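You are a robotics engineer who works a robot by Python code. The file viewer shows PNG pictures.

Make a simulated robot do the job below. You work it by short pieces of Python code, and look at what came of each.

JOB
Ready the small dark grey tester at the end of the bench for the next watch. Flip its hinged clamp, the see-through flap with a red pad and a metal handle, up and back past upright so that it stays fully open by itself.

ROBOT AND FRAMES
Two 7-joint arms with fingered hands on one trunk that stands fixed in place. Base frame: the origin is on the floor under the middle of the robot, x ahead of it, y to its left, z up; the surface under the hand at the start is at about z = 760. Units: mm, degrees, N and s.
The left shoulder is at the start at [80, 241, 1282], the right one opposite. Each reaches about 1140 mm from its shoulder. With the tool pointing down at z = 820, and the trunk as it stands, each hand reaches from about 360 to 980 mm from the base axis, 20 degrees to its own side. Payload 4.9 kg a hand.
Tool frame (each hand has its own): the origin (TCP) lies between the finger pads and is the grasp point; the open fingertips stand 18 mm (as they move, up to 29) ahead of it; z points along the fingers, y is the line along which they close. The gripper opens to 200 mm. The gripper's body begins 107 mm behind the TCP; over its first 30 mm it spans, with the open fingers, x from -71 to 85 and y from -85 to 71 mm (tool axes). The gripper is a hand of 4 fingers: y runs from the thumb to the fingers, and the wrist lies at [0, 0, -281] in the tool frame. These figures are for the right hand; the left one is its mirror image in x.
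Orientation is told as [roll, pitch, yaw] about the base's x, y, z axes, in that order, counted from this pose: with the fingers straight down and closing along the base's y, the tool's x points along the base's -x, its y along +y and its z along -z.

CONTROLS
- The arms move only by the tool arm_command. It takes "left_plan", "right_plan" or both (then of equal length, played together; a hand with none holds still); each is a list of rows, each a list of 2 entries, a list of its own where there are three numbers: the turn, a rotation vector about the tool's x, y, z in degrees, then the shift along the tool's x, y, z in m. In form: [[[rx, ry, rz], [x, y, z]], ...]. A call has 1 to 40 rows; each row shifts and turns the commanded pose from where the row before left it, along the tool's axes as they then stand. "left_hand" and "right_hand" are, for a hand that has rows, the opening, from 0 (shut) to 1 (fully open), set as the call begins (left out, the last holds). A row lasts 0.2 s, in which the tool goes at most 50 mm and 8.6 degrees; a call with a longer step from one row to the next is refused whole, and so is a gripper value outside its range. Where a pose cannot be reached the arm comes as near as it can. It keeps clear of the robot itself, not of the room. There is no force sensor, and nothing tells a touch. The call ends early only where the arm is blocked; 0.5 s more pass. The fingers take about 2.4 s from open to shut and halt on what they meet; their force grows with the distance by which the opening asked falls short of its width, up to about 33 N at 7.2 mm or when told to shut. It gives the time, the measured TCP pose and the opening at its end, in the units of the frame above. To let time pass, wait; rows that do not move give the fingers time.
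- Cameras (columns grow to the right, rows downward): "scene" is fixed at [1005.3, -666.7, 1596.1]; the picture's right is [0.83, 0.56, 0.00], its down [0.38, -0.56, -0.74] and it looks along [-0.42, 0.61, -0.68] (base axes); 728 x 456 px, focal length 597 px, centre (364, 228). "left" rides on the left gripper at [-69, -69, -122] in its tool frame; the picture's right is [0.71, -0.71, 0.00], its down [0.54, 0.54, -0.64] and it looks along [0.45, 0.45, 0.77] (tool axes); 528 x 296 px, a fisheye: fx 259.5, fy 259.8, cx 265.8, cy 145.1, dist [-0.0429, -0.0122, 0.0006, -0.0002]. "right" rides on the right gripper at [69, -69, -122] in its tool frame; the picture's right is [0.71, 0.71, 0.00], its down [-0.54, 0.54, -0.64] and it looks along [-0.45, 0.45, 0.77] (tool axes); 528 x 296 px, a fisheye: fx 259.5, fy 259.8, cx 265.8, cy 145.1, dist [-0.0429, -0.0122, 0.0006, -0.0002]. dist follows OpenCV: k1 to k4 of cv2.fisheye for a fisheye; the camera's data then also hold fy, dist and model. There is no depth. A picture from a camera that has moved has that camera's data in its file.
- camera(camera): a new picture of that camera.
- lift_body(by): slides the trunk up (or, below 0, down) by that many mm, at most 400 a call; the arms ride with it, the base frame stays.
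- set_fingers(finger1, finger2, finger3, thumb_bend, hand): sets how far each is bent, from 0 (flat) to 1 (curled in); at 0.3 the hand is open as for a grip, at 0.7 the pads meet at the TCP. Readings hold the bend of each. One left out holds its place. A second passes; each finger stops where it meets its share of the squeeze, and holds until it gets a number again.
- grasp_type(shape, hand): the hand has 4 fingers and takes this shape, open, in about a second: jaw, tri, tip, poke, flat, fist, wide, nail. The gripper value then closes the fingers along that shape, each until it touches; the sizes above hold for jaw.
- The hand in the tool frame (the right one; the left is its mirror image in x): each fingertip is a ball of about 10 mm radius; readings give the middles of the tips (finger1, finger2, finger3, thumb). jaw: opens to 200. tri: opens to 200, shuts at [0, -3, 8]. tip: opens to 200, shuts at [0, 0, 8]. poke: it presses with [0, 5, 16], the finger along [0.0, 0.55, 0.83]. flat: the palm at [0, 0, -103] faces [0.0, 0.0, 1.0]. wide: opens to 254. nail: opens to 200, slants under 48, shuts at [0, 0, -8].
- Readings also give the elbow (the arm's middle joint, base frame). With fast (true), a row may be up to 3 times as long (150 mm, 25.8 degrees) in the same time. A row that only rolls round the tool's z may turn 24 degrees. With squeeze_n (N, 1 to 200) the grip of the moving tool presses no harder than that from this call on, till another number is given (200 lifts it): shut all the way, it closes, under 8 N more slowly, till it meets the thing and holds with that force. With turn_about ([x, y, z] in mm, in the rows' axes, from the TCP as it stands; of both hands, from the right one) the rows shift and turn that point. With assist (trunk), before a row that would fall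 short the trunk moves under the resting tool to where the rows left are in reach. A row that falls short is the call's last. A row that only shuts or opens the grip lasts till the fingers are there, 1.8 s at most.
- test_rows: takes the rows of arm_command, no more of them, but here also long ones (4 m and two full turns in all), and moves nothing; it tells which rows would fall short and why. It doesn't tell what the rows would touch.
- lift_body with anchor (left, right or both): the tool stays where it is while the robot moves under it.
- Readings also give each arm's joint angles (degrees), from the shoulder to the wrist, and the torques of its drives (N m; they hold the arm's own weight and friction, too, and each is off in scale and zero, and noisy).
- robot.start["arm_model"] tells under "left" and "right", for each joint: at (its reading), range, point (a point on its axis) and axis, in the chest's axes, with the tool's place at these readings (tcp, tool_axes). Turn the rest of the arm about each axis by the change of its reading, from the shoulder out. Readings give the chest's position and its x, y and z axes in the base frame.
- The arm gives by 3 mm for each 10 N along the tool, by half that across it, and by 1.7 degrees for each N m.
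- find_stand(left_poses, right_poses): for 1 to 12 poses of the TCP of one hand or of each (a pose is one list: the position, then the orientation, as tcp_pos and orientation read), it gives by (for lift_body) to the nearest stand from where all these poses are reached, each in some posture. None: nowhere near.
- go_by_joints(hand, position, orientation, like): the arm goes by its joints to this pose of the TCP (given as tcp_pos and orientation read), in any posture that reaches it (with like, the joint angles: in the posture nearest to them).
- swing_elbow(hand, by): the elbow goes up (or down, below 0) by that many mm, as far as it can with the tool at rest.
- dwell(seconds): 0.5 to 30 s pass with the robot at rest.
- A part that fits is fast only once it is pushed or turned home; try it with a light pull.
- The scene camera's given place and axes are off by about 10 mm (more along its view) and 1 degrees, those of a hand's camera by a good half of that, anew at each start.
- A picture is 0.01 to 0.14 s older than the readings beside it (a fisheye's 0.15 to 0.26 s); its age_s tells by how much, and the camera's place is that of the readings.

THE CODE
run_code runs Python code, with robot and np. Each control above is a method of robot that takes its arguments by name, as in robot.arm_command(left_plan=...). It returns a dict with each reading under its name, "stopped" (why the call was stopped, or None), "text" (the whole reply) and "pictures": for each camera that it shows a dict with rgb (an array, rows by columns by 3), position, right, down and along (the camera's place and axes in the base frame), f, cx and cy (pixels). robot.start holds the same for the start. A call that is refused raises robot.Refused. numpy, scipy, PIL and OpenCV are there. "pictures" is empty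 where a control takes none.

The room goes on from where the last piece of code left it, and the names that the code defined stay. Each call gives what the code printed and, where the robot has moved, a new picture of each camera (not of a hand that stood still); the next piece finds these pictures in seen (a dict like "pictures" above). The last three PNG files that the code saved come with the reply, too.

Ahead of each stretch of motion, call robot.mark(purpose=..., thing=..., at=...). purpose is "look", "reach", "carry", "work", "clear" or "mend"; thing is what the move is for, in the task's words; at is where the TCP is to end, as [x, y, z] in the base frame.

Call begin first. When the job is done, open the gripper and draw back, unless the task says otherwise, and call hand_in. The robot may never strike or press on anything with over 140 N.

Request:
begin()

```text
The code runs in /workdir/runs/start0.
t: 0.0
left_tcp_pos: [794.0, 182.4, 1194.8]
left_orientation: [0.0, 0.1, 0.0]
left_finger_gap: 199.9
left_shape: jaw
left_bend: [0.3, 0.3, 0.3, 0.3]
left_fingertips: [[-110.1, -0.1, 8.7], [0.2, 110.4, 7.8], [110.3, 0.1, 9.1], [0.5, -110.1, 8.2]]
left_joint angles: [27.9, 90.8, -63.5, 74.5, 83.0, -115.5, 135.1]
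left_joint torques: [-3.77, 41.05, 12.21, 2.04, 0.2, -0.29, 0.19]
left_elbow: [493.1, 418.0, 1309.2]
right_tcp_pos: [654.5, -481.0, 1193.2]
right_orientation: [-0.1, 0.0, -0.1]
right_finger_gap: 200.0
right_shape: jaw
right_bend: [0.3, 0.3, 0.3, 0.3]
right_fingertips: [[109.6, 0.9, 8.2], [0.4, 109.5, 8.2], [-109.1, 0.5, 7.5], [0.2, -109.7, 7.5]]
right_joint angles: [-23.6, 103.7, 78.7, 94.3, 75.6, 99.8, 16.7]
right_joint torques: [-0.94, 31.65, -16.59, -4.13, -0.04, -0.19, -0.14]
right_elbow: [494.1, -105.1, 1393.8]
trunk travel left (down, up): [-300.0, 540.0]
chest position: [6.6, -0.0, 1282.9]
chest axes: [[1.0, -0.0002, -0.0058], [0.0002, 1.0, -0.0003], [0.0058, 0.0003, 1.0]]
at 0 s; pictures: scene, right, left
```

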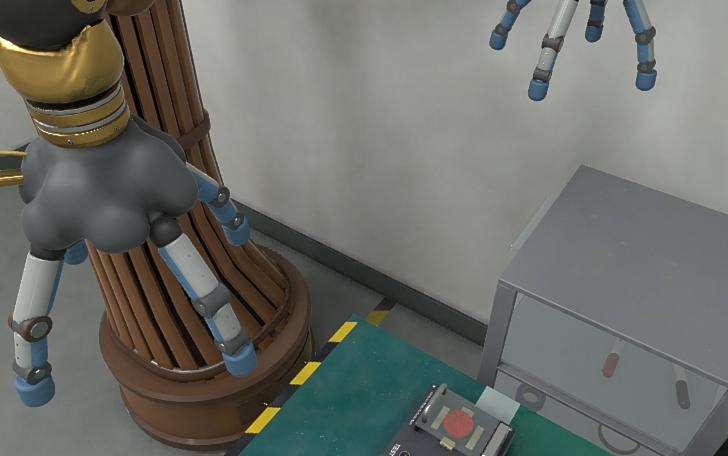

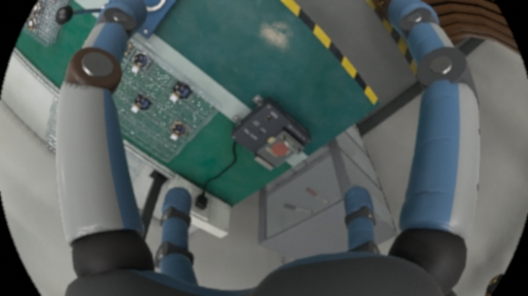

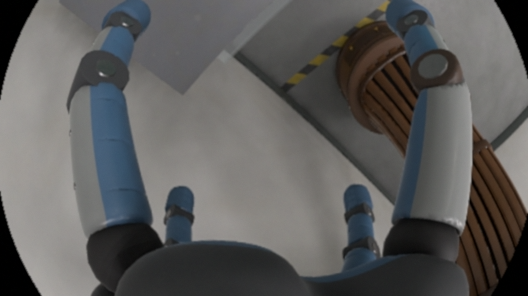

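```python
from PIL import Image
import cv2
print(robot.start.keys())
P=robot.start['pictures']
for k,v in P.items():
    print(k,{a:(b if a!='rgb' else b.shape) for a,b in v.items()})
def crop(p,box,s,name):
    im=Image.fromarray(p['rgb']).crop(box)
    im=im.resize((im.width*s,im.height*s),Image.BICUBIC); im.save(name)
crop(P['scene'],(360,356,560,456),6,'a.png')
crop(P['right'],(215,80,335,190),8,'b.png')
print(robot.start['arm_model'])
```

```text
dict_keys(['stopped', 'text', 't', 'left_tcp_pos', 'left_orientation', 'left_finger_gap', 'left_shape', 'left_bend', 'left_fingertips', 'left_joint angles', 'left_joint torques', 'left_elbow', 'right_tcp_pos', 'right_orientation', 'right_finger_gap', 'right_shape', 'right_bend', 'right_fingertips', 'right_joint angles', 'right_joint torques', 'right_elbow', 'trunk travel left (down, up)', 'chest position', 'chest axes', 'pictures', 'arm_model'])
scene {'position': array([1005.3, -666.7, 1596.1]), 'right': array([0.8257, 0.5642, 0.    ]), 'down': array([ 0.3809, -0.5574, -0.7377]), 'along': array([-0.4162,  0.6091, -0.6751]), 'f': 597.2, 'cx': 364.0, 'cy': 228.0, 'age_s': 0.052, 'rgb': (456, 728, 3)}
right {'position': array([ 587.4, -550.1, 1316.1]), 'right': array([-0.7074,  0.7068,  0.0008]), 'down': array([0.5417, 0.5415, 0.6429]), 'along': array([ 0.4539,  0.4553, -0.7659]), 'f': 259.5, 'cx': 265.8, 'cy': 145.1, 'fy': 259.8, 'dist': array([-0.0429, -0.0122,  0.0006, -0.0002]), 'model': 'fisheye', 'age_s': 0.236, 'rgb': (296, 528, 3)}
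left {'position': array([ 862.8,  112.1, 1316.6]), 'right': array([-7.068e-01, -7.074e-01,  5.000e-04]), 'down': array([-0.5412,  0.5411,  0.6436]), 'along': array([-0.4556,  0.4548, -0.7653]), 'f': 259.5, 'cx': 265.8, 'cy': 145.1, 'fy': 259.8, 'dist': array([-0.0429, -0.0122,  0.0006, -0.0002]), 'model': 'fisheye', 'age_s': 0.195, 'rgb': (296, 528, 3)}
{'left': {'at': [27.91, 90.75, -63.55, 74.5, 83.0, -115.48, 135.14], 'range': [[-107.0, 107.0], [-66.0, 124.0], [-147.0, 147.0], [2.0, 147.0], [-164.0, 164.0], [-115.0, 115.0], [-172.0, 172.0]], 'point': [[72.0, 240.5, 111.0], [72.6, 240.6, 0.6], [191.1, 303.4, 3.1], [484.7, 417.0, 27.4], [599.0, 360.0, 80.8], [776.6, 180.3, 203.2], [777.3, 180.4, 133.2]], 'axis': [[-0.0058, -0.0003, 1.0], [0.4681, -0.8836, 0.0024], [-0.8835, -0.4681, -0.0183], [0.2241, -0.3879, -0.8941], [-0.6326, 0.64, -0.4362], [-0.7086, -0.7056, -0.0077], [-0.0102, -0.0007, 0.9999]], 'slides': [False, False, False, False, False, False, False], 'tcp': [779.4, 180.5, -77.5], 'tool_axes': [[-0.9999, -0.0004, -0.0102], [-0.0004, 1.0, 0.0007], [0.0102, 0.0007, -0.9999]]}, 'right': {'at': [-23.57, 103.66, 78.69, 94.35, 75.57, 99.84, 16.67], 'range': [[-107.0, 107.0], [-66.0, 124.0], [-147.0, 147.0], [2.0, 147.0], [-164.0, 164.0], [-115.0, 115.0], [-172.0, 172.0]], 'point': [[72.0, -241.3, 110.8], [72.6, -241.3, 0.5], [191.9, -189.2, 32.9], [484.7, -105.6, 116.4], [559.5, -217.2, 149.9], [638.2, -482.2, 198.6], [638.9, -482.1, 128.6]], 'axis': [[0.0058, 0.0003, -1.0], [0.3998, -0.9166, 0.002], [0.8893, 0.3884, 0.2414], [0.2961, -0.0868, -0.9512], [0.2801, -0.9442, 0.1734], [0.9582, 0.2861, 0.0102], [0.0104, 0.0005, -0.9999]], 'slides': [False, False, False, False, False, False, False], 'tcp': [641.1, -482.0, -82.1], 'tool_axes': [[-0.9999, 0.0008, -0.0104],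 [0.0008, 1.0, 0.0005], [0.0104, 0.0005, -0.9999]]}}
at 0 s; pictures: a.png, b.png
```

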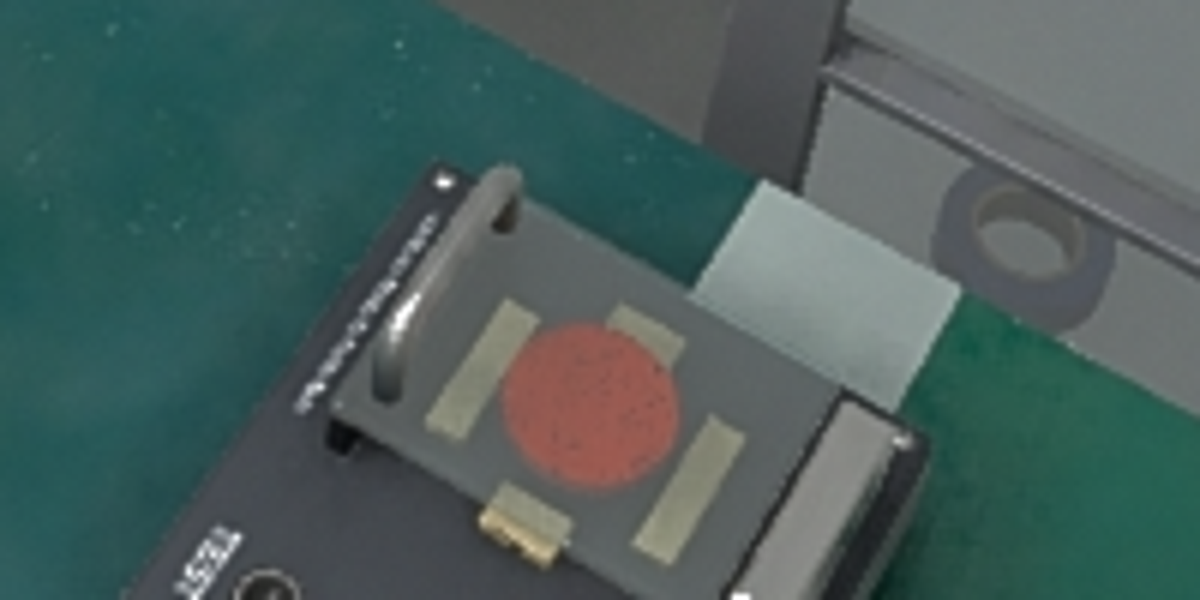

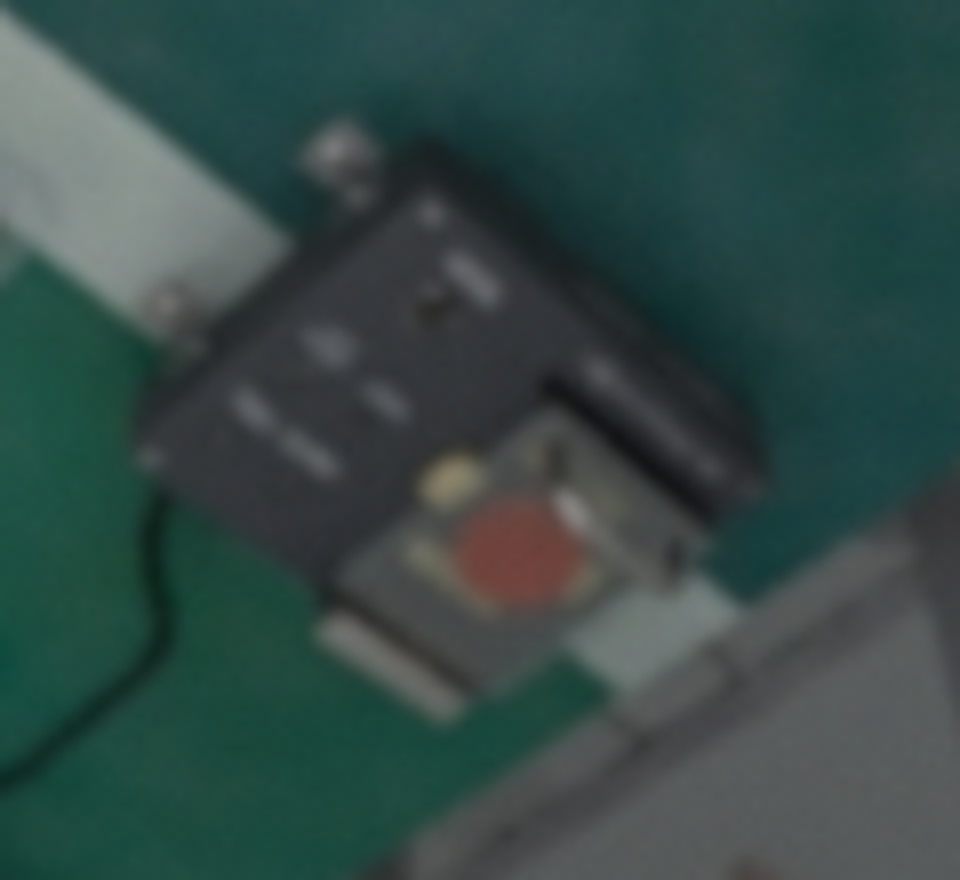

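```python
def ray(p,u,v):
    if p.get('model')=='fisheye':
        K=np.array([[p['f'],0,p['cx']],[0,p['fy'],p['cy']],[0,0,1.]])
        x,y=cv2.fisheye.undistortPoints(np.array([[[u,v]]],float),K,np.array(p['dist'],float))[0,0]
    else:
        x,y=(u-p['cx'])/p['f'],(v-p['cy'])/p['f']
    d=x*np.array(p['right'])+y*np.array(p['down'])+np.array(p['along'])
    return np.array(p['position'],float),d/np.linalg.norm(d)
def proj(p,X):
    X=np.atleast_2d(np.array(X,float))-p['position']
    c=np.stack([X@p['right'],X@p['down'],X@p['along']],1)
    if p.get('model')=='fisheye':
        r=np.hypot(c[:,0],c[:,1]);th=np.arctan2(r,c[:,2]);k=p['dist']
        td=th*(1+k[0]*th**2+k[1]*th**4+k[2]*th**6+k[3]*th**8)
        return np.stack([p['cx']+p['f']*td*c[:,0]/r,p['cy']+p['fy']*td*c[:,1]/r],1)
    return np.stack([p['cx']+p['f']*c[:,0]/c[:,2],p['cy']+p['f']*c[:,1]/c[:,2]],1)
def tri(*rs):
    A=np.zeros((3,3));b=np.zeros(3)
    for o,d in rs:
        M=np.eye(3)-np.outer(d,d);A+=M;b+=M@o
    X=np.linalg.solve(A,b)
    return X,[round(float(np.linalg.norm(np.cross(X-o,d))),1) for o,d in rs]
def atz(r,z):
    o,d=r;return o+d*(z-o[2])/d[2]
S=lambda x,y:ray(P['scene'],360+x/6-.5,356+y/6-.5)
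R=lambda x,y:ray(P['right'],215+x/8-.5,80+y/8-.5)
np.set_printoptions(precision=1,suppress=True)
for n,s,r in [('pad',(590,407),(520,550)),('footR',(387,392),(555,450)),('footL',(503,222),(680,545)),('knob',(265,595),(435,305)),('hingeL',(870,405),(450,712)),('screw',(443,181),(750,487)),('gold',(520,535),(452,478)),('tapeend1',(765,182),(745,615)),('flapcorner',(335,405),(555,398))]:
    print(n,*tri(S(*s),R(*r)))
for n,s in [('tape1',(765,182)),('tape2',(960,290))]:
    print(n,atz(S(*s),760))
for uv in [(355,315),(240,455),(610,455)]:
    print(uv,atz(ray(P['scene'],*uv),760))
crop(P['right'],(0,0,528,296),3,'b.png')
crop(P['scene'],(300,130,728,456),3,'a.png')
```

```text
pad [ 866.7 -223.7  814.8] [3.1, 3.1]
footR [ 826.8 -252.   824.3] [3.7, 3.7]
footL [ 826.3 -193.9  820.5] [3.8, 3.8]
knob [ 825.2 -303.4  804. ] [2.3, 2.3]
hingeL [ 923.3 -196.3  829.6] [1.7, 1.7]
screw [ 803.7 -181.4  801.3] [2.9, 2.9]
gold [ 866.6 -255.5  805.1] [4.2, 4.2]
tapeend1 [ 863.3 -102.2  753.7] [4.1, 4.1]
flapcorner [ 817.2 -260.2  817.3] [1.9, 1.9]
tape1 [ 865.5 -111.3  760. ]
tape2 [ 921.9 -112.1  760. ]
(355, 315) [ 606.6 -111.8  760. ]
(240, 455) [ 617.8 -421.6  760. ]
(610, 455) [1065.4 -115.7  760. ]
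at 0 s; pictures: b.png, a.png
```

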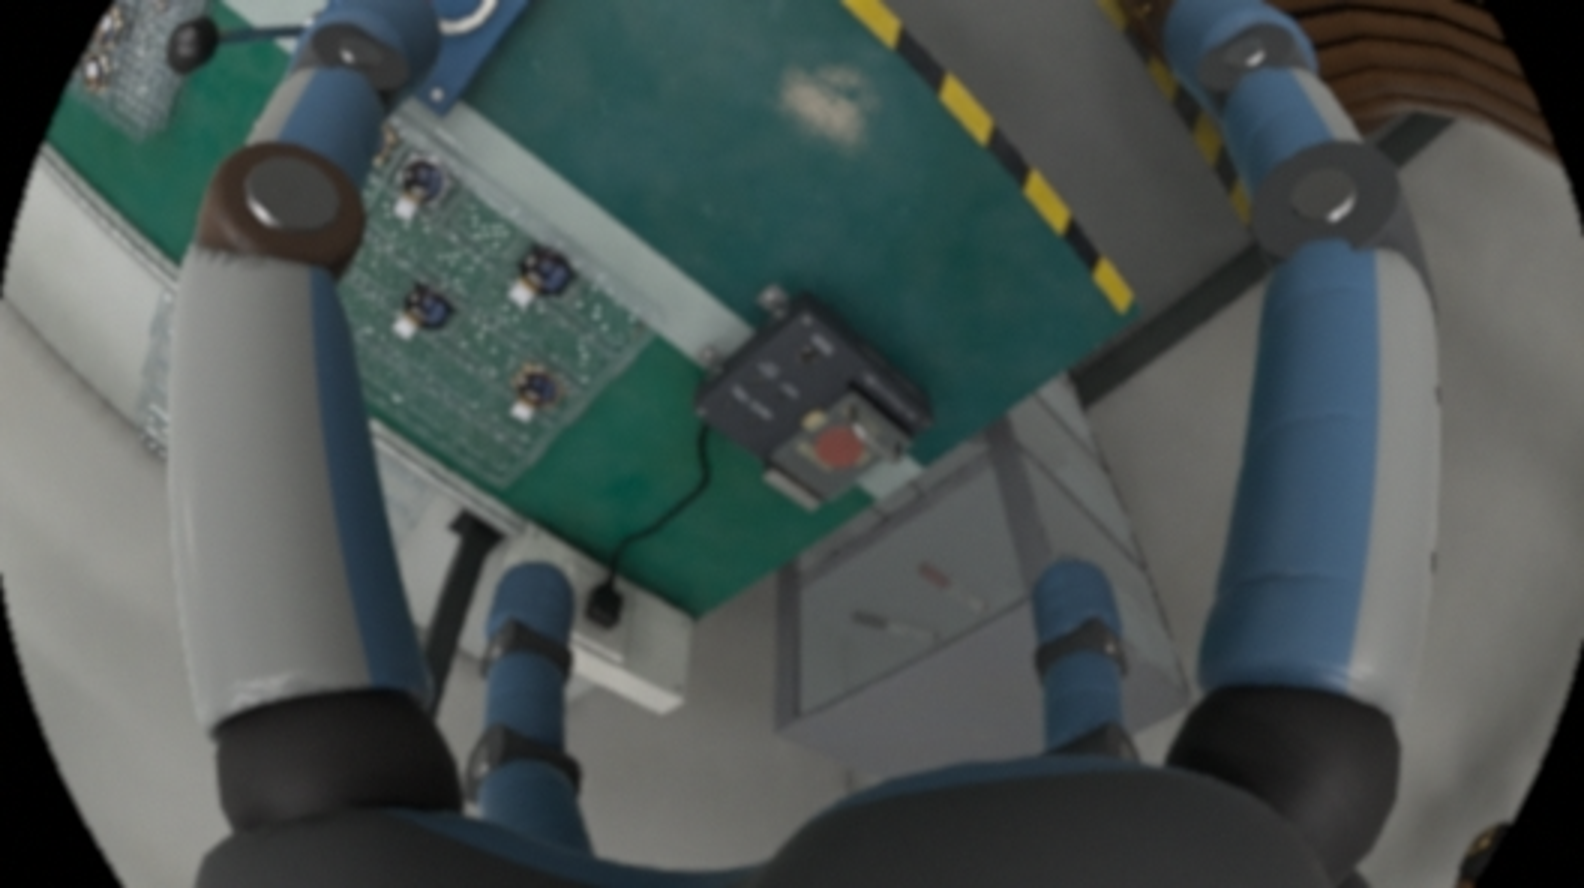

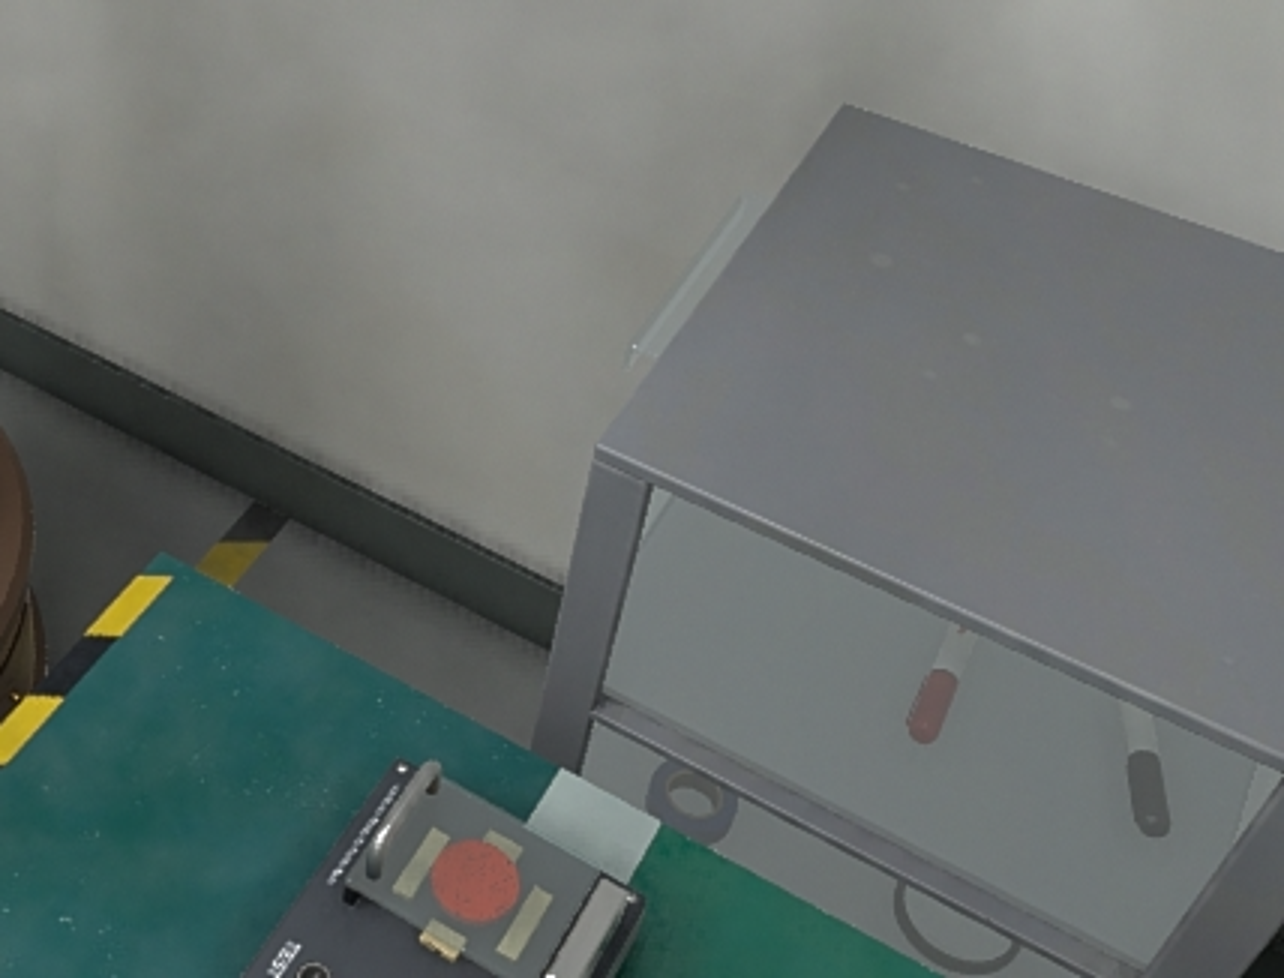

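```python
from scipy.spatial.transform import Rotation as Rot, Slerp
R0=np.diag([-1.,1,-1])
def Rm(o): return Rot.from_euler('xyz',o,degrees=True).as_matrix()@R0
def rows_from(p,R,poses):
    rows=[]
    for q,Q in poses:
        rows.append([list(map(float,Rot.from_matrix(R.T@Q).as_rotvec(degrees=True))),list(map(float,R.T@(np.array(q)-p)/1000))])
        p,R=np.array(q,float),Q
    return rows
print('cab corner',*tri(ray(P['scene'],499,279),ray(P['right'],397,233)))
print('cab corner2',*tri(ray(P['scene'],499,279),ray(P['right'],397,235)))
print('cab shelf',*tri(ray(P['scene'],498,367),ray(P['right'],345,189)))
for n,uv in [('bench far corner',(233,206)),('plug',(201,202)),('duct end',(228,232)),('dark arm foot',(158,175))]:
    print(n,atz(ray(P['right'],*uv),760),atz(ray(P['right'],*uv),850))
st=robot.start
p0=np.array(st['right_tcp_pos']);Rc=Rm(st['right_orientation'])
H=np.array([920,-223,820.]);G=np.array([826,-223,833.])
def swing(G,H,th):
    return H+Rot.from_euler('y',th,degrees=True).apply(G-H)
for t0,t1 in [(25,25),(30,10),(30,0),(20,20)]:
    poses=[(G-Rm([0,-t0,0])@[0,0,120],Rm([0,-t0,0]))]
    for th in np.linspace(0,120,9):
        Q=Rm([0,-(t0+(t1-t0)*th/120),0]);poses.append((swing(G,H,th)-Q@[0,0,17.7],Q))
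    print(t0,t1,robot.test_rows(right_plan=rows_from(p0,Rc,poses))['text'])
```

```text
cab corner [ 774.5  -29.4 1004. ] [86.4, 86.4]
cab corner2 [ 775.4  -35.9 1011.5] [87.3, 87.3]
cab shelf [841.2 -52.6 830.1] [61.4, 61.4]
bench far corner [1202.8 -100.6  760. ] [1103.2 -173.4  850. ]
plug [1272.  -195.4  760. ] [1161.2 -252.8  850. ]
duct end [1364.1    4.2  760. ] [1238.4  -85.5  850. ]
dark arm foot [1265.9 -383.2  760. ] [1156.1 -410.2  850. ]
25 25 every row is in reach
right fingertips at the last pose, as now bent (base frame): [[874.0, -223.0, 858.0], [973.0, -114.0, 904.0], [1072.0, -223.0, 950.0], [973.0, -333.0, 904.0]]
30 10 every row is in reach
right fingertips at the last pose, as now bent (base frame): [[868.0, -223.0, 886.0], [975.0, -114.0, 905.0], [1082.0, -223.0, 924.0], [975.0, -333.0, 905.0]]
30 0 right hand would fall short: row 10 (row 10: the arm is stretched; short by 23.0 mm and 3.0 degrees; no clear posture reaches the last pose from here; it does with the tool turned by [0.0, -30.0, 0.0] degrees about the base axes; with assist the robot looks for a place from which the rows are in reach)
right fingertips at the last pose, as now bent (base frame): [[868.0, -223.0, 905.0], [977.0, -114.0, 905.0], [1086.0, -223.0, 905.0], [977.0, -333.0, 905.0]]
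20 20 every row is in reach
right fingertips at the last pose, as now bent (base frame): [[871.0, -223.0, 867.0], [973.0, -114.0, 905.0], [1076.0, -223.0, 942.0], [974.0, -333.0, 904.0]]
at 0 s; pictures: scene
```

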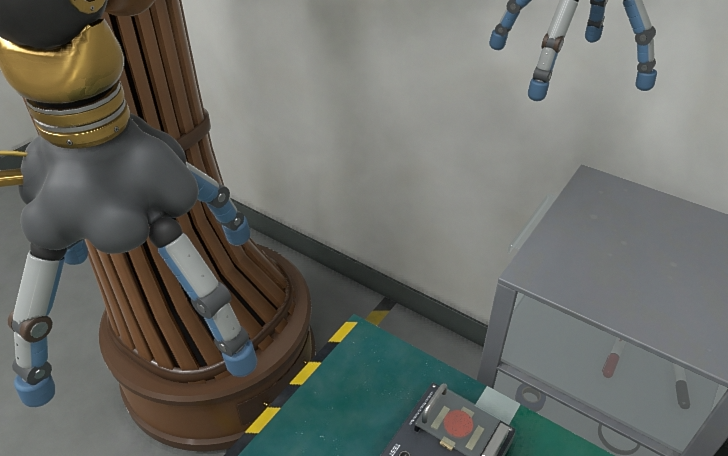

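```python
X,e=tri(ray(P['scene'],582,165),ray(P['left'],183,95));print(X,e)
c=atz(ray(P['scene'],499,279),X[2]);print(c,proj(P['right'],c))
c2=atz(ray(P['scene'],727,384),X[2]);print(c2,proj(P['right'],c2))
```

```text
[811.3 409.3 860.3] [3.1, 3.1]
[808.9  20.2 860.3] [[351.  192.1]]
[1162.3   17.1  860.3] [[264.  237.8]]
at 0 s; pictures: none, as the robot has not moved
```

```python
def pose(r): return np.array(r['right_tcp_pos'],float),Rm(r['right_orientation'])
def line(p,R,q,Q,n,ease=True):
    sl=Slerp([0,1],Rot.from_matrix([R,Q]));out=[]
    for i in range(1,n+1):
        s=i/n
        if ease: s=0.5*s+0.5*(3*s*s-2*s**3)
        out.append((p+(q-p)*s,sl(s).as_matrix()))
    return out
def show(r):
    for k in ['t','stopped','right_tcp_pos','right_orientation','right_finger_gap','right_bend','right_fingertips','right_joint angles','right_joint torques','right_elbow','chest position']: print(k,r.get(k))
Q=Rm([0,-25,0]);q=G-Q@[0,0,110]
robot.mark(purpose='reach',thing='metal handle of the clamp',at=[float(x) for x in q])
r=robot.grasp_type(shape='tip',hand='right')
p,Rc=pose(r)
r=robot.arm_command(right_plan=rows_from(p,Rc,line(p,Rc,q,Q,11)),right_hand=0.52)
print(q);show(r);r1=r
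```

```text
[ 779.5 -223.   932.7]
t 4.3
stopped None
right_tcp_pos [777.7, -223.5, 935.2]
right_orientation [0.2, -25.0, 0.0]
right_finger_gap 102.8
right_bend [0.0, 0.49, 0.0, 0.49]
right_fingertips [[145.5, -0.1, -13.0], [0.4, 61.5, 8.3], [-145.9, 0.8, -13.3], [-0.2, -62.2, 8.0]]
right_joint angles [-52.3, 86.3, 98.5, 106.9, 118.2, 69.5, 29.3]
right_joint torques [-0.78, 30.9, -17.37, 0.17, 0.63, -0.39, -0.04]
right_elbow [385.0, 87.5, 1248.8]
chest position [6.6, 2.2, 1282.3]
at 4 s; pictures: scene, right
```

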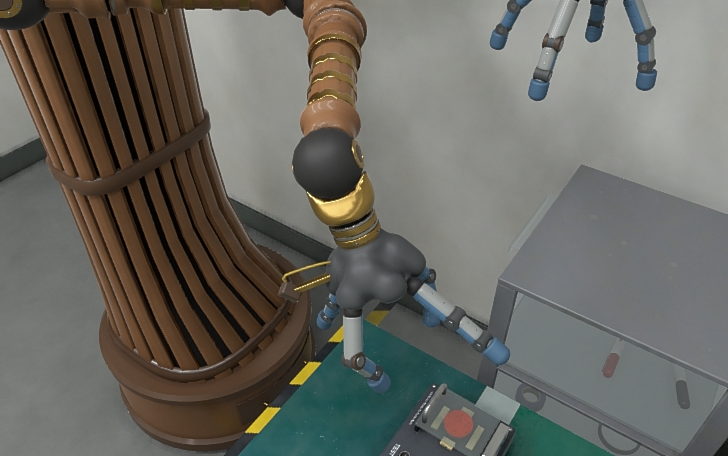

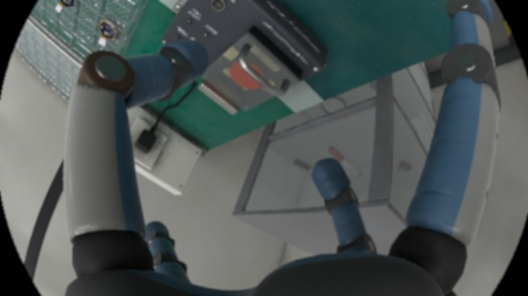

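```python
def avg(cam,n=6):
    ps=[robot.camera(camera=cam)['pictures'][cam] for _ in range(n)]
    p=dict(ps[-1]);p['rgb']=np.clip(np.mean([x['rgb'].astype(float) for x in ps],0)+.5,0,255).astype(np.uint8);return p
def crop(p,box,s,name,gain=1.,pts=None,lines=None):
    a=np.clip(p['rgb'].astype(float)*gain,0,255).astype(np.uint8)
    im=Image.fromarray(a).crop(box);im=np.array(im.resize((im.width*s,im.height*s),Image.LANCZOS))
    f=lambda uv:(int(round((uv[0]+.5-box[0])*s)),int(round((uv[1]+.5-box[1])*s)))
    if pts is not None:
        for uv in proj(p,pts): cv2.circle(im,f(uv),3,(255,255,0),-1)
    for L in (lines or []):
        uv=proj(p,L)
        for a,b in zip(uv[:-1],uv[1:]): cv2.line(im,f(a),f(b),(255,255,0),1,cv2.LINE_AA)
    Image.fromarray(im).save(name)
def tips(r):
    p,R=pose(r);return p+np.array(r['right_fingertips'])@R.T
R1=avg('right');S1=avg('scene')
print({k:v for k,v in R1.items() if k!='rgb'})
crop(R1,(170,0,340,125),8,'a.png',1.5,tips(r1))
crop(S1,(400,370,530,456),10,'b.png',1.3)
crop(S1,(300,260,530,410),6,'c.png',1.3,tips(r1))
```

```text
{'position': array([ 664. , -292.5, 1017.2]), 'right': array([-0.6,  0.7, -0.3]), 'down': array([0.2, 0.5, 0.8]), 'along': array([ 0.7,  0.5, -0.5]), 'f': 259.5, 'cx': 265.8, 'cy': 145.1, 'fy': 259.8, 'dist': array([-0., -0.,  0., -0.]), 'model': 'fisheye', 'age_s': 0.225}
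at 4 s; pictures: a.png, b.png, c.png
```

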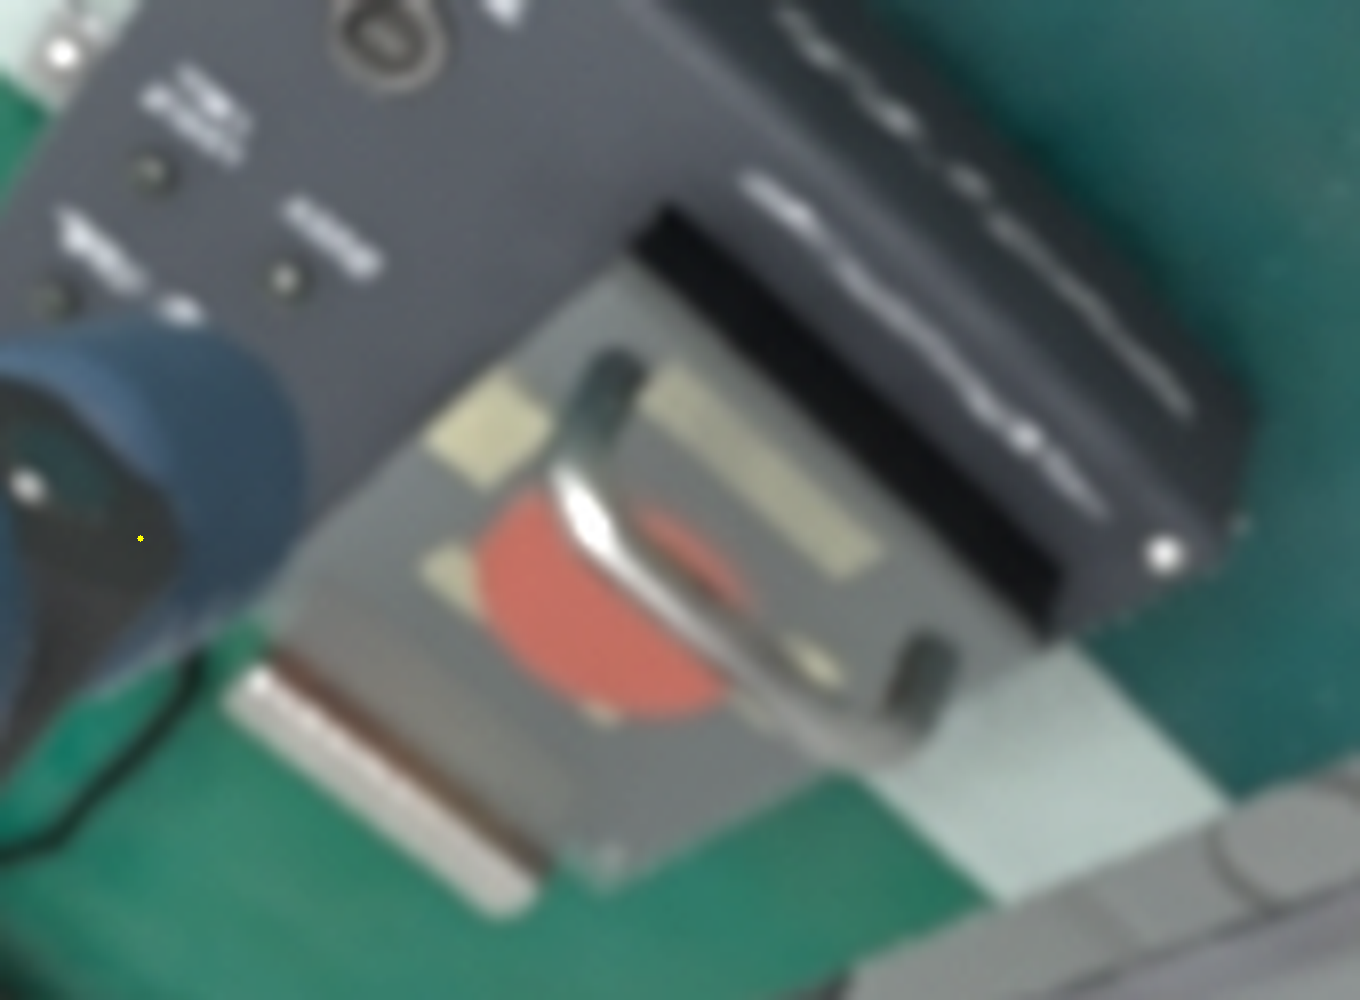

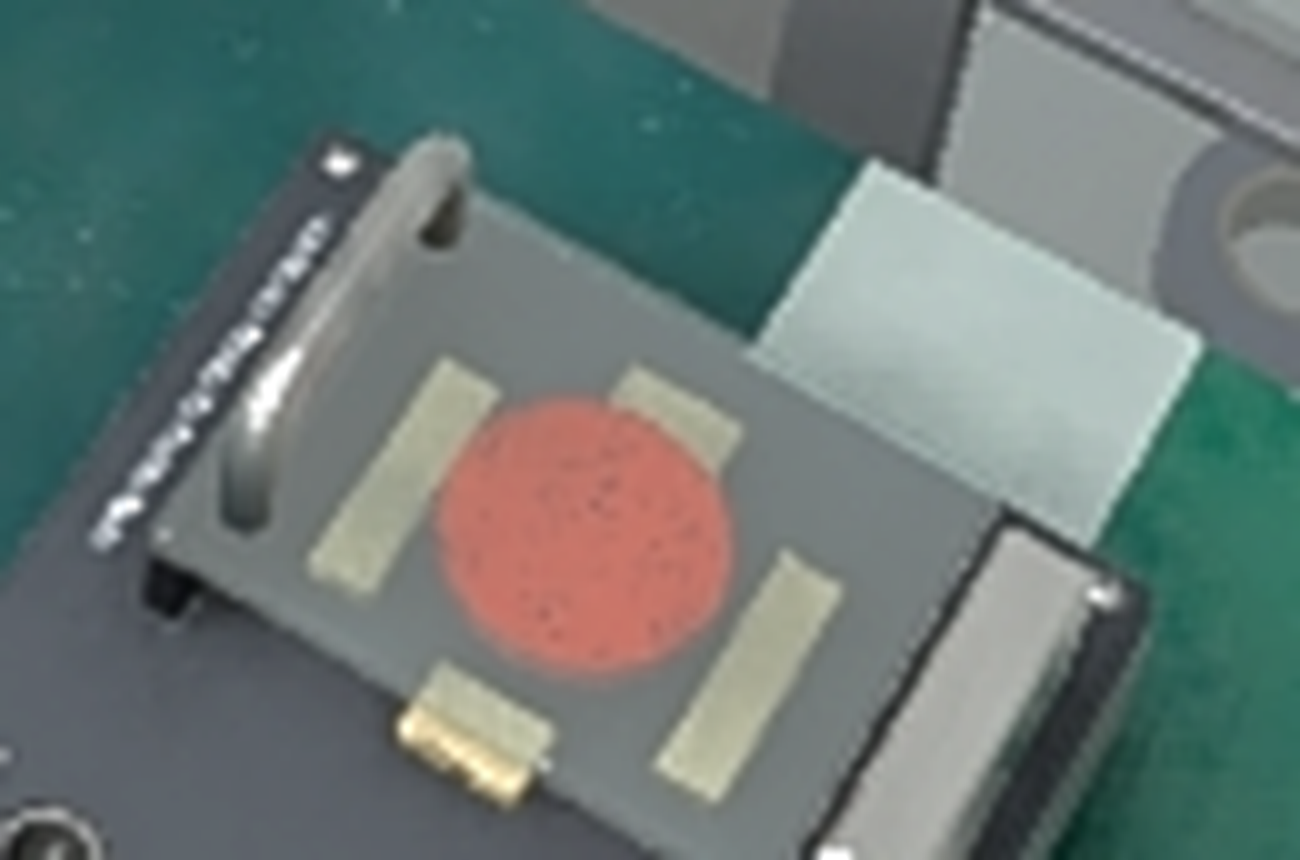

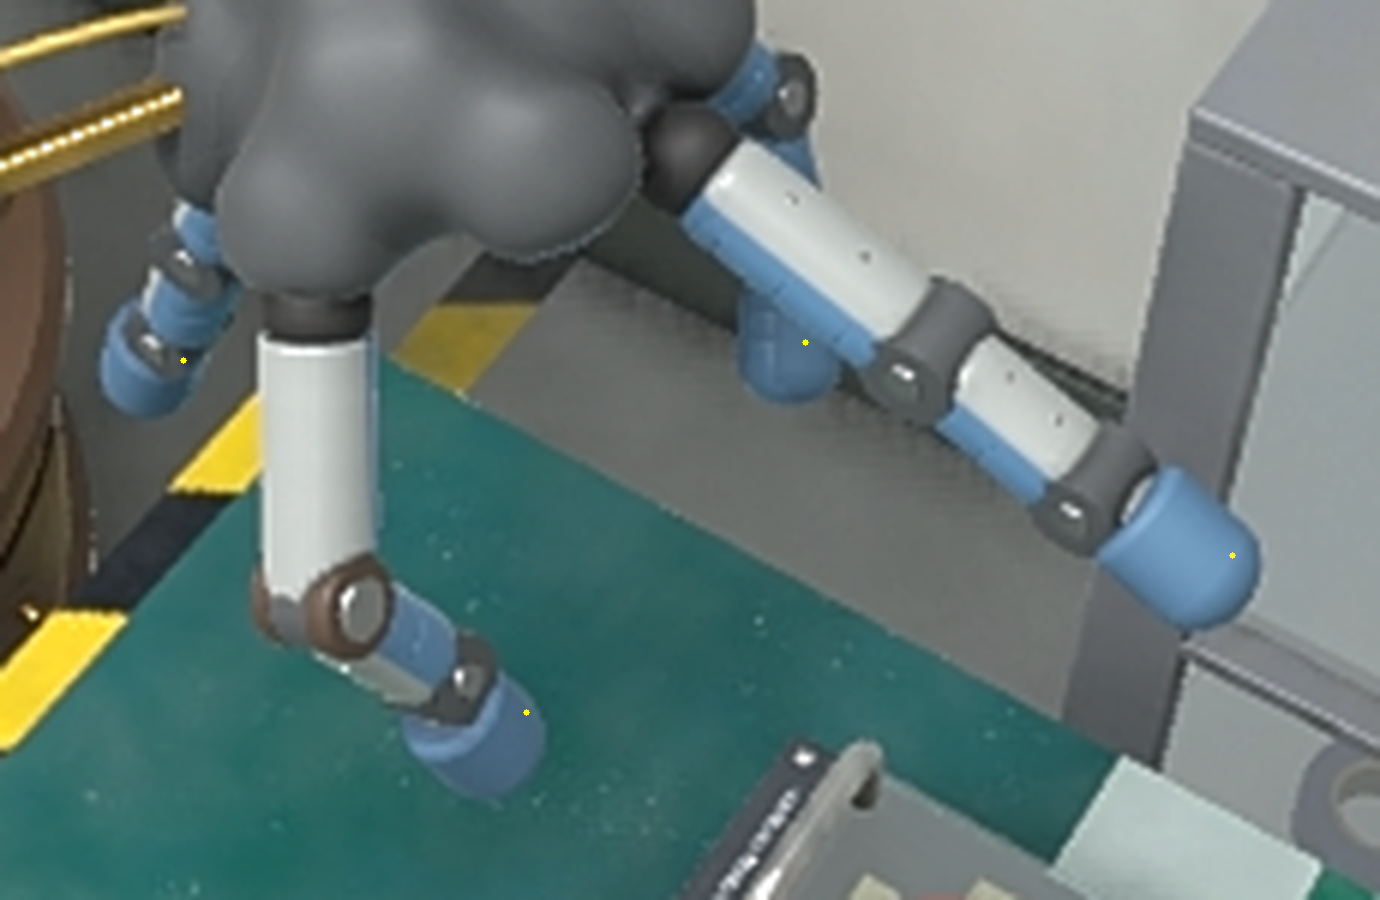

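```python
def tipsL(r):
    p=np.array(r['left_tcp_pos']);R=Rm(r['left_orientation']);return p+np.array(r['left_fingertips'])@R.T
crop(R1,(0,0,528,296),3,'a.png',1.5,tips(r1))
crop(P['scene'],(0,200,280,420),5,'b.png',1.2,tips(st))
crop(S1,(470,0,680,115),6,'c.png',1.2,tipsL(st))
print(proj(R1,tips(r1)),proj(P['right'],tips(st)))
```

```text
[[466.   -0.9]
 [324.4 175.8]
 [155.7 234.6]
 [187.   66.8]] [[408.6  20.6]
 [356.  200.7]
 [178.6 201.8]
 [127.   17.9]]
at 4 s; pictures: a.png, b.png, c.png
```

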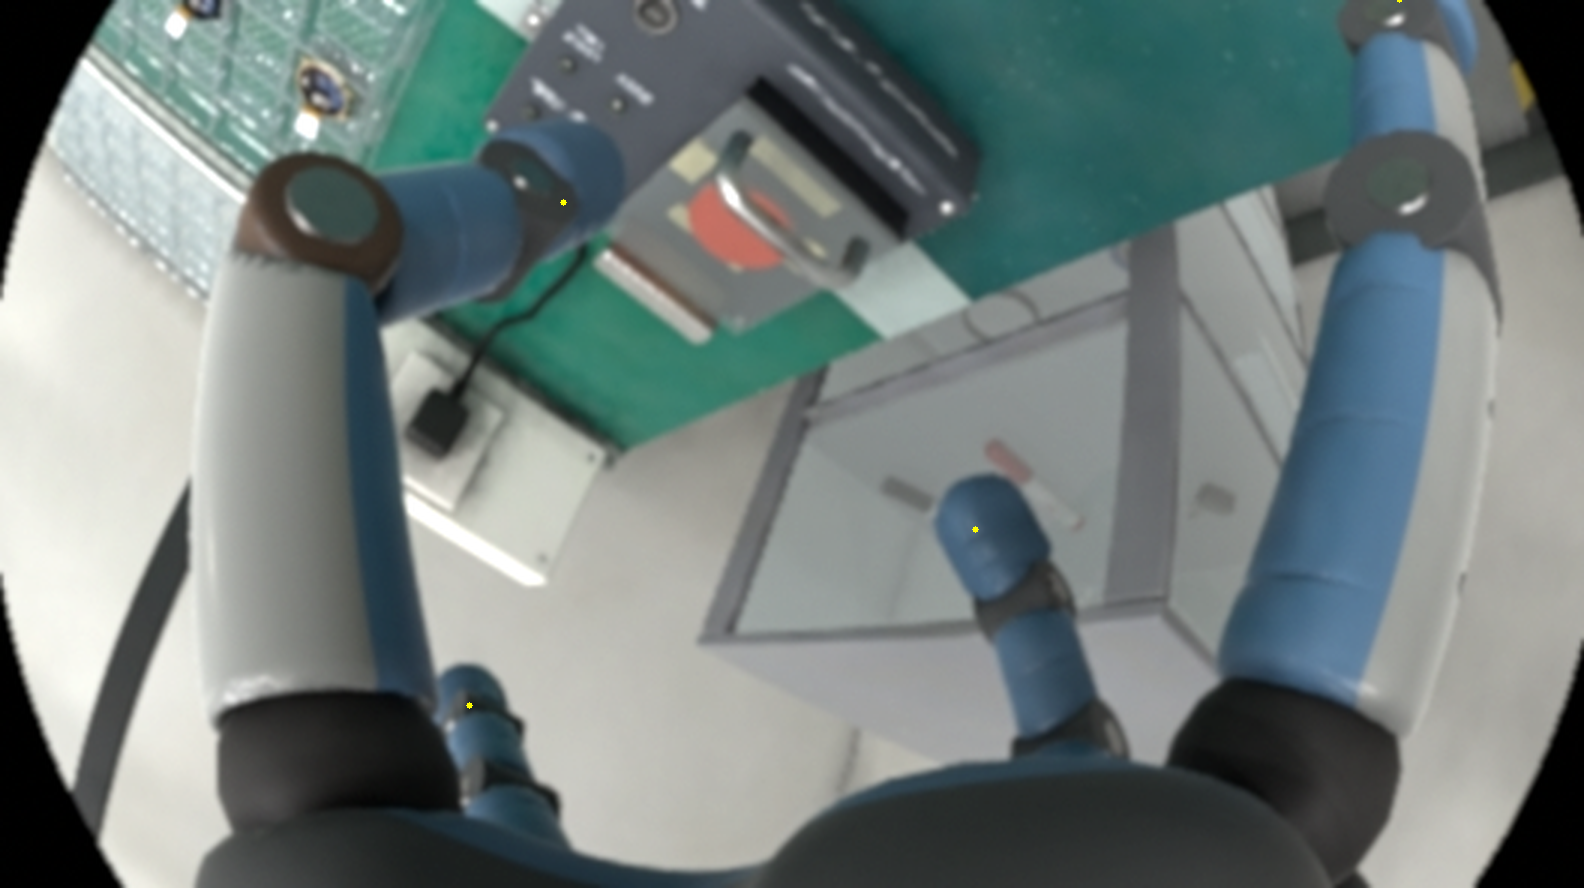

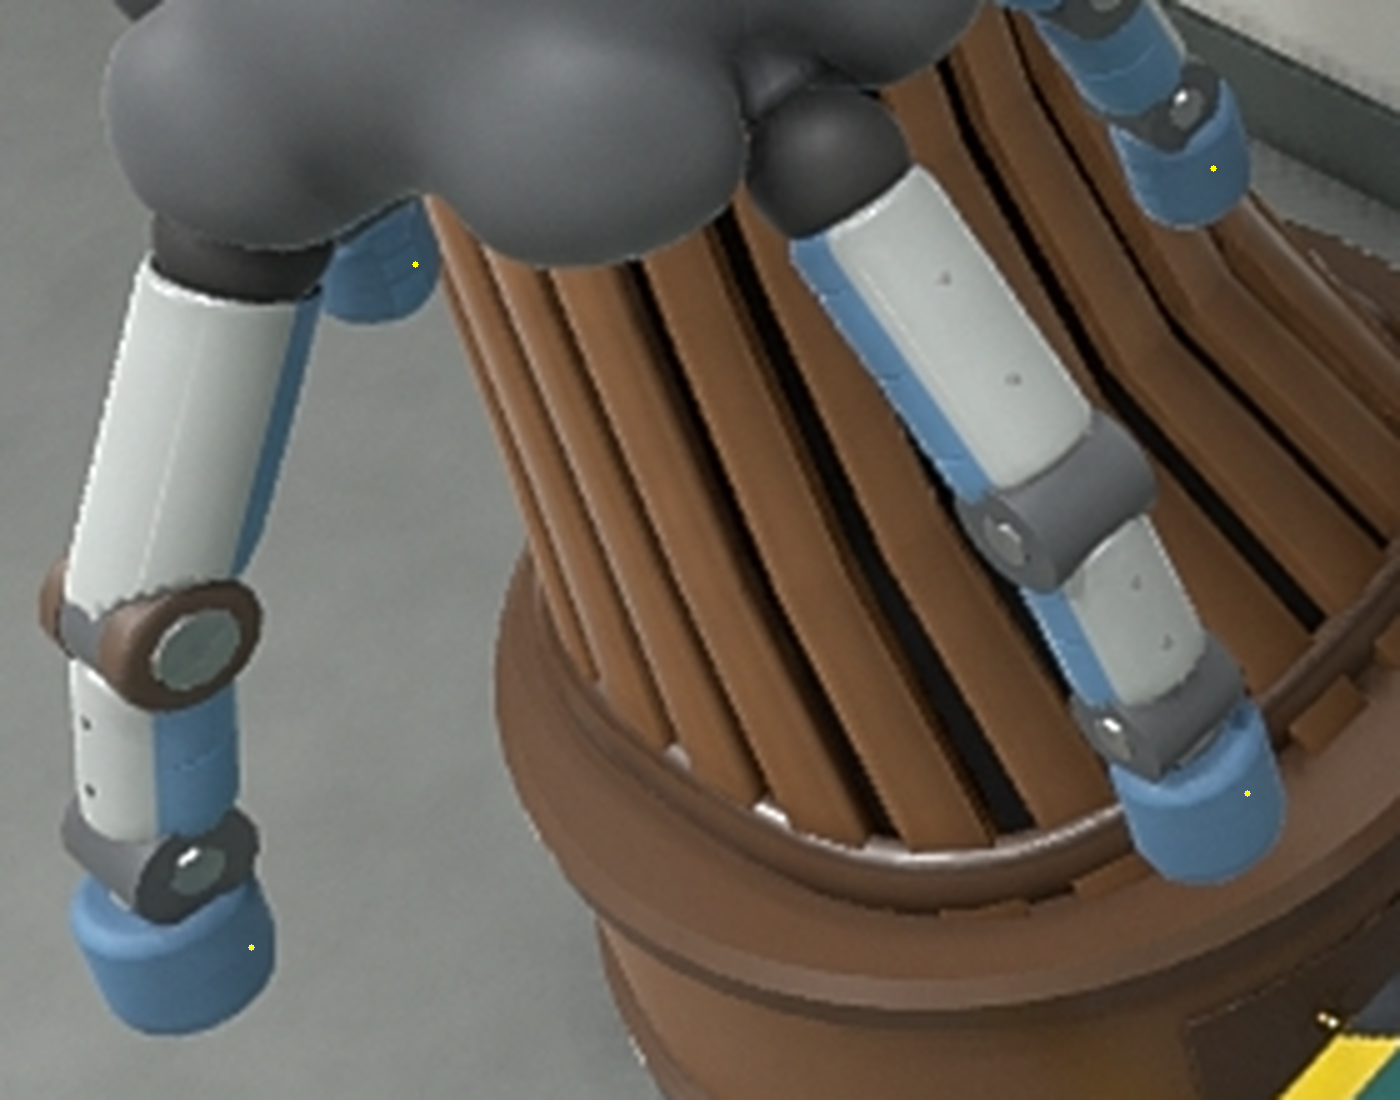

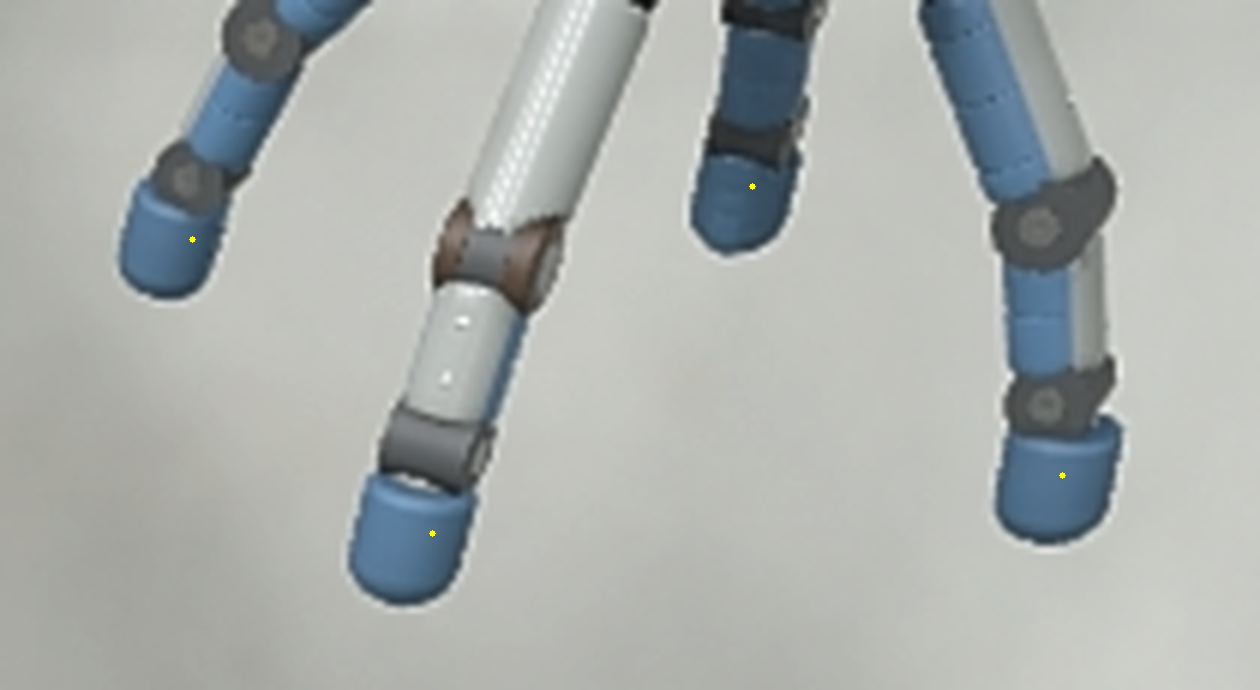

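```python
from scipy.optimize import least_squares
def U(box,s): return lambda x,y:np.array([box[0]+x/s-.5,box[1]+y/s-.5])
sb=U((400,370),10);ra=U((170,0),8);r0=U((215,80),8);f3=U((0,0),3);s5=U((0,200),5);s6=U((470,0),6);sc=U((300,260),6)
cams={'S':S1,'R0':P['right'],'R1':R1}
def corr(p,e):
    q=dict(p);M=np.stack([p['right'],p['down'],p['along']],1)
    q['position']=p['position']+M@e[:3];M2=M@Rot.from_rotvec(e[3:],degrees=True).as_matrix()
    q['right'],q['down'],q['along']=M2.T;return q
T0,T1,TL=tips(st),tips(r1),tipsL(st)
known=[('S',T0[3],s5(172,950),2),('S',T0[2],s5(1203,805),2),('S',T0[1],s5(1187,168),1.5),('S',T0[0],s5(375,262),2),
('S',TL[0],s6(1049,492),1.5),('S',TL[1],s6(738,207),1.5),('S',TL[2],s6(166,253),1.5),('S',TL[3],s6(405,551),1.5),
('S',T1[0],sc(150,368),1),('S',T1[1],sc(788,355),1),('S',T1[2],sc(1203,570),1),('S',T1[3],sc(487,742),1),
('R1',T1[1],f3(985,522),1.5),('R1',T1[2],f3(470,695),2),('R1',T1[3],f3(562,185),3),('R0',T0[1],f3(1072,603),1.5),('R0',T0[2],f3(530,603),1.5)]
obs={'screw':[('S',sb(340,163)),('R1',ra(1163,553)),('R0',r0(750,487))],
'footR':[('S',sb(245,512)),('R1',ra(620,372)),('R0',r0(555,450))],
'footL':[('S',sb(440,230)),('R1',ra(932,655)),('R0',r0(680,545))],
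'pad':[('S',sb(587,540)),('R1',ra(617,597)),('R0',r0(520,550))],
'tape1':[('S',sb(872,158)),('R1',ra(1232,808)),('R0',r0(745,615))],
'tape2':[('S',sb(1203,343)),('R1',ra(1012,905)),('R0',r0(625,692))],
'knob':[('S',sb(50,855)),('R1',ra(388,35)),('R0',r0(435,305))],
'cab':[('S',np.array([499,279.])),('R1',f3(1165,600))],
'benchfar':[('R1',f3(625,450)),('R0',f3(698,618))],
'strip1':[('S',sb(310,572)),('R1',ra(640,400))],
'strip2':[('S',sb(447,357)),('R1',ra(885,548))],
}
del obs['strip1'],obs['strip2']
def bundle():
    names=list(obs)
    X0=[tri(*[ray(cams[c],*uv) for c,uv in obs[n]])[0] for n in names]
    def cc(x): return {k:corr(v,x[:6] if k=='S' else x[6:12]) for k,v in cams.items()}
    def res(x):
        C=cc(x);o=[x[:3]/[7,7,12],x[3:6]/.7,x[6:9]/4,x[9:12]/.45]
        for c,X,uv,s in known:o.append((proj(C[c],X)[0]-uv)/s)
        for i,n in enumerate(names):
            X=x[12+3*i:15+3*i]
            for c,uv in obs[n]:o.append((proj(C[c],X)[0]-uv)/.7)
            if n in('tape1','tape2','benchfar'):o.append([(X[2]-760)/3])
        return np.concatenate(o)
    s=least_squares(res,np.r_[np.zeros(12),np.ravel(X0)],loss='soft_l1')
    C=cc(s.x);print('err',s.x[:12].round(2).tolist(),s.cost)
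    W={n:s.x[12+3*i:15+3*i] for i,n in enumerate(names)}
    for n in names:print(n,W[n],[(proj(C[c],W[n])[0]-uv).round(1).tolist() for c,uv in obs[n]])
    print([(c,(proj(C[c],X)[0]-uv).round(1).tolist()) for c,X,uv,s_ in known])
    return C,W,s.x[:12]
C,W,E=bundle()
for n,s,a in [('flapFR',(155,540),(625,265)),('plateFL',(1005,520),(540,885)),('plateRL',(1095,570),(500,920)),('plateFR',(828,860),(262,675)),('topL',(440,155),(895,745)),('topR',(248,430),(575,465)),('blackbottom',(145,600),(668,203))]:
    print(n,*tri(ray(C['S'],*sb(*s)),ray(C['R1'],*ra(*a))))
```

```text
err [2.41, 1.95, 5.71, 0.29, 0.29, -0.4, 0.47, 0.45, 1.36, -0.38, -0.29, 0.03] 14.73112298123798
screw [ 809.3 -177.3  804.6] [[-0.0, 0.0], [0.0, -0.0], [-0.1, 0.2]]
footR [ 831.9 -247.4  826.5] [[0.2, -0.3], [-0.1, -0.1], [-0.1, -0.2]]
footL [ 832.2 -191.7  826.3] [[0.1, -0.3], [0.1, -0.2], [-0.8, 0.3]]
pad [ 871.9 -219.7  817.9] [[-0.1, 0.1], [0.1, 0.1], [-0.0, -0.0]]
tape1 [868.  -99.7 759.4] [[-0.1, -0.0], [0.0, 0.2], [-0.2, -0.3]]
tape2 [925.4 -99.4 759.1] [[0.2, -0.5], [-0.4, -0.4], [0.3, -0.1]]
knob [ 831.2 -297.7  806.1] [[-0.2, 0.3], [0.0, -0.0], [0.4, 0.7]]
cab [814.2  23.  866.3] [[0.1, 0.9], [0.4, 0.4]]
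benchfar [1214.1 -102.6  762. ] [[0.4, -0.3], [-0.4, 0.2]]
[('S', [3.2, 0.3]), ('S', [0.2, -0.8]), ('S', [-1.7, 0.2]), ('S', [-1.3, -0.3]), ('S', [-0.7, 0.2]), ('S', [-0.3, -0.5]), ('S', [1.5, -0.3]), ('S', [1.4, -0.8]), ('S', [-0.1, 0.9]), ('S', [-2.1, 0.5]), ('S', [-0.1, 0.9]), ('S', [0.7, -2.0]), ('R1', [-2.3, 0.2]), ('R1', [-0.2, 1.9]), ('R1', [-0.1, 2.7]), ('R0', [0.5, -1.6]), ('R0', [2.8, -0.5])]
flapFR [ 822.5 -256.4  821.8] [0.0, 0.0]
plateFL [ 920.9 -191.3  830.5] [0.6, 0.6]
plateRL [ 934.5 -190.4  830.8] [0.2, 0.2]
plateFR [ 922.6 -248.6  829.4] [0.7, 0.7]
topL [ 830.8 -193.   845.4] [0.1, 0.1]
topR [ 830.3 -246.8  845.7] [0.4, 0.4]
blackbottom [ 822.5 -256.7  806.3] [0.3, 0.3]
at 4 s; pictures: none, as the robot has not moved
```

```python
def handle_pts(zc=845,rc=8):
    a=np.linspace(0,np.pi/2,6)
    L=[[831.7,-247.4,823]]+[[831.7,-247.4+rc-rc*np.cos(t),zc-rc+rc*np.sin(t)] for t in a]+[[831.7,-191.7-rc+rc*np.sin(t),zc-rc+rc*np.cos(t)] for t in a]+[[831.7,-191.7,823]]
    return np.array(L)
def rect(x0,x1,y0,y1,z): return np.array([[x0,y0,z],[x1,y0,z],[x1,y1,z],[x0,y1,z],[x0,y0,z]],float)
Ls=[handle_pts(848),rect(822.5,920,-256.4,-183,823),rect(921,935,-248.5,-191,830.5)]
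crop(C['R1'],(185,15,335,125),9,'a.png',1.5,lines=Ls)
crop(C['S'],(400,370,530,456),10,'b.png',1.5,lines=Ls)
crop(C['R0'],(225,95,320,180),12,'c.png',1.8,lines=Ls)
```

```text
at 4 s; pictures: a.png, b.png, c.png
```

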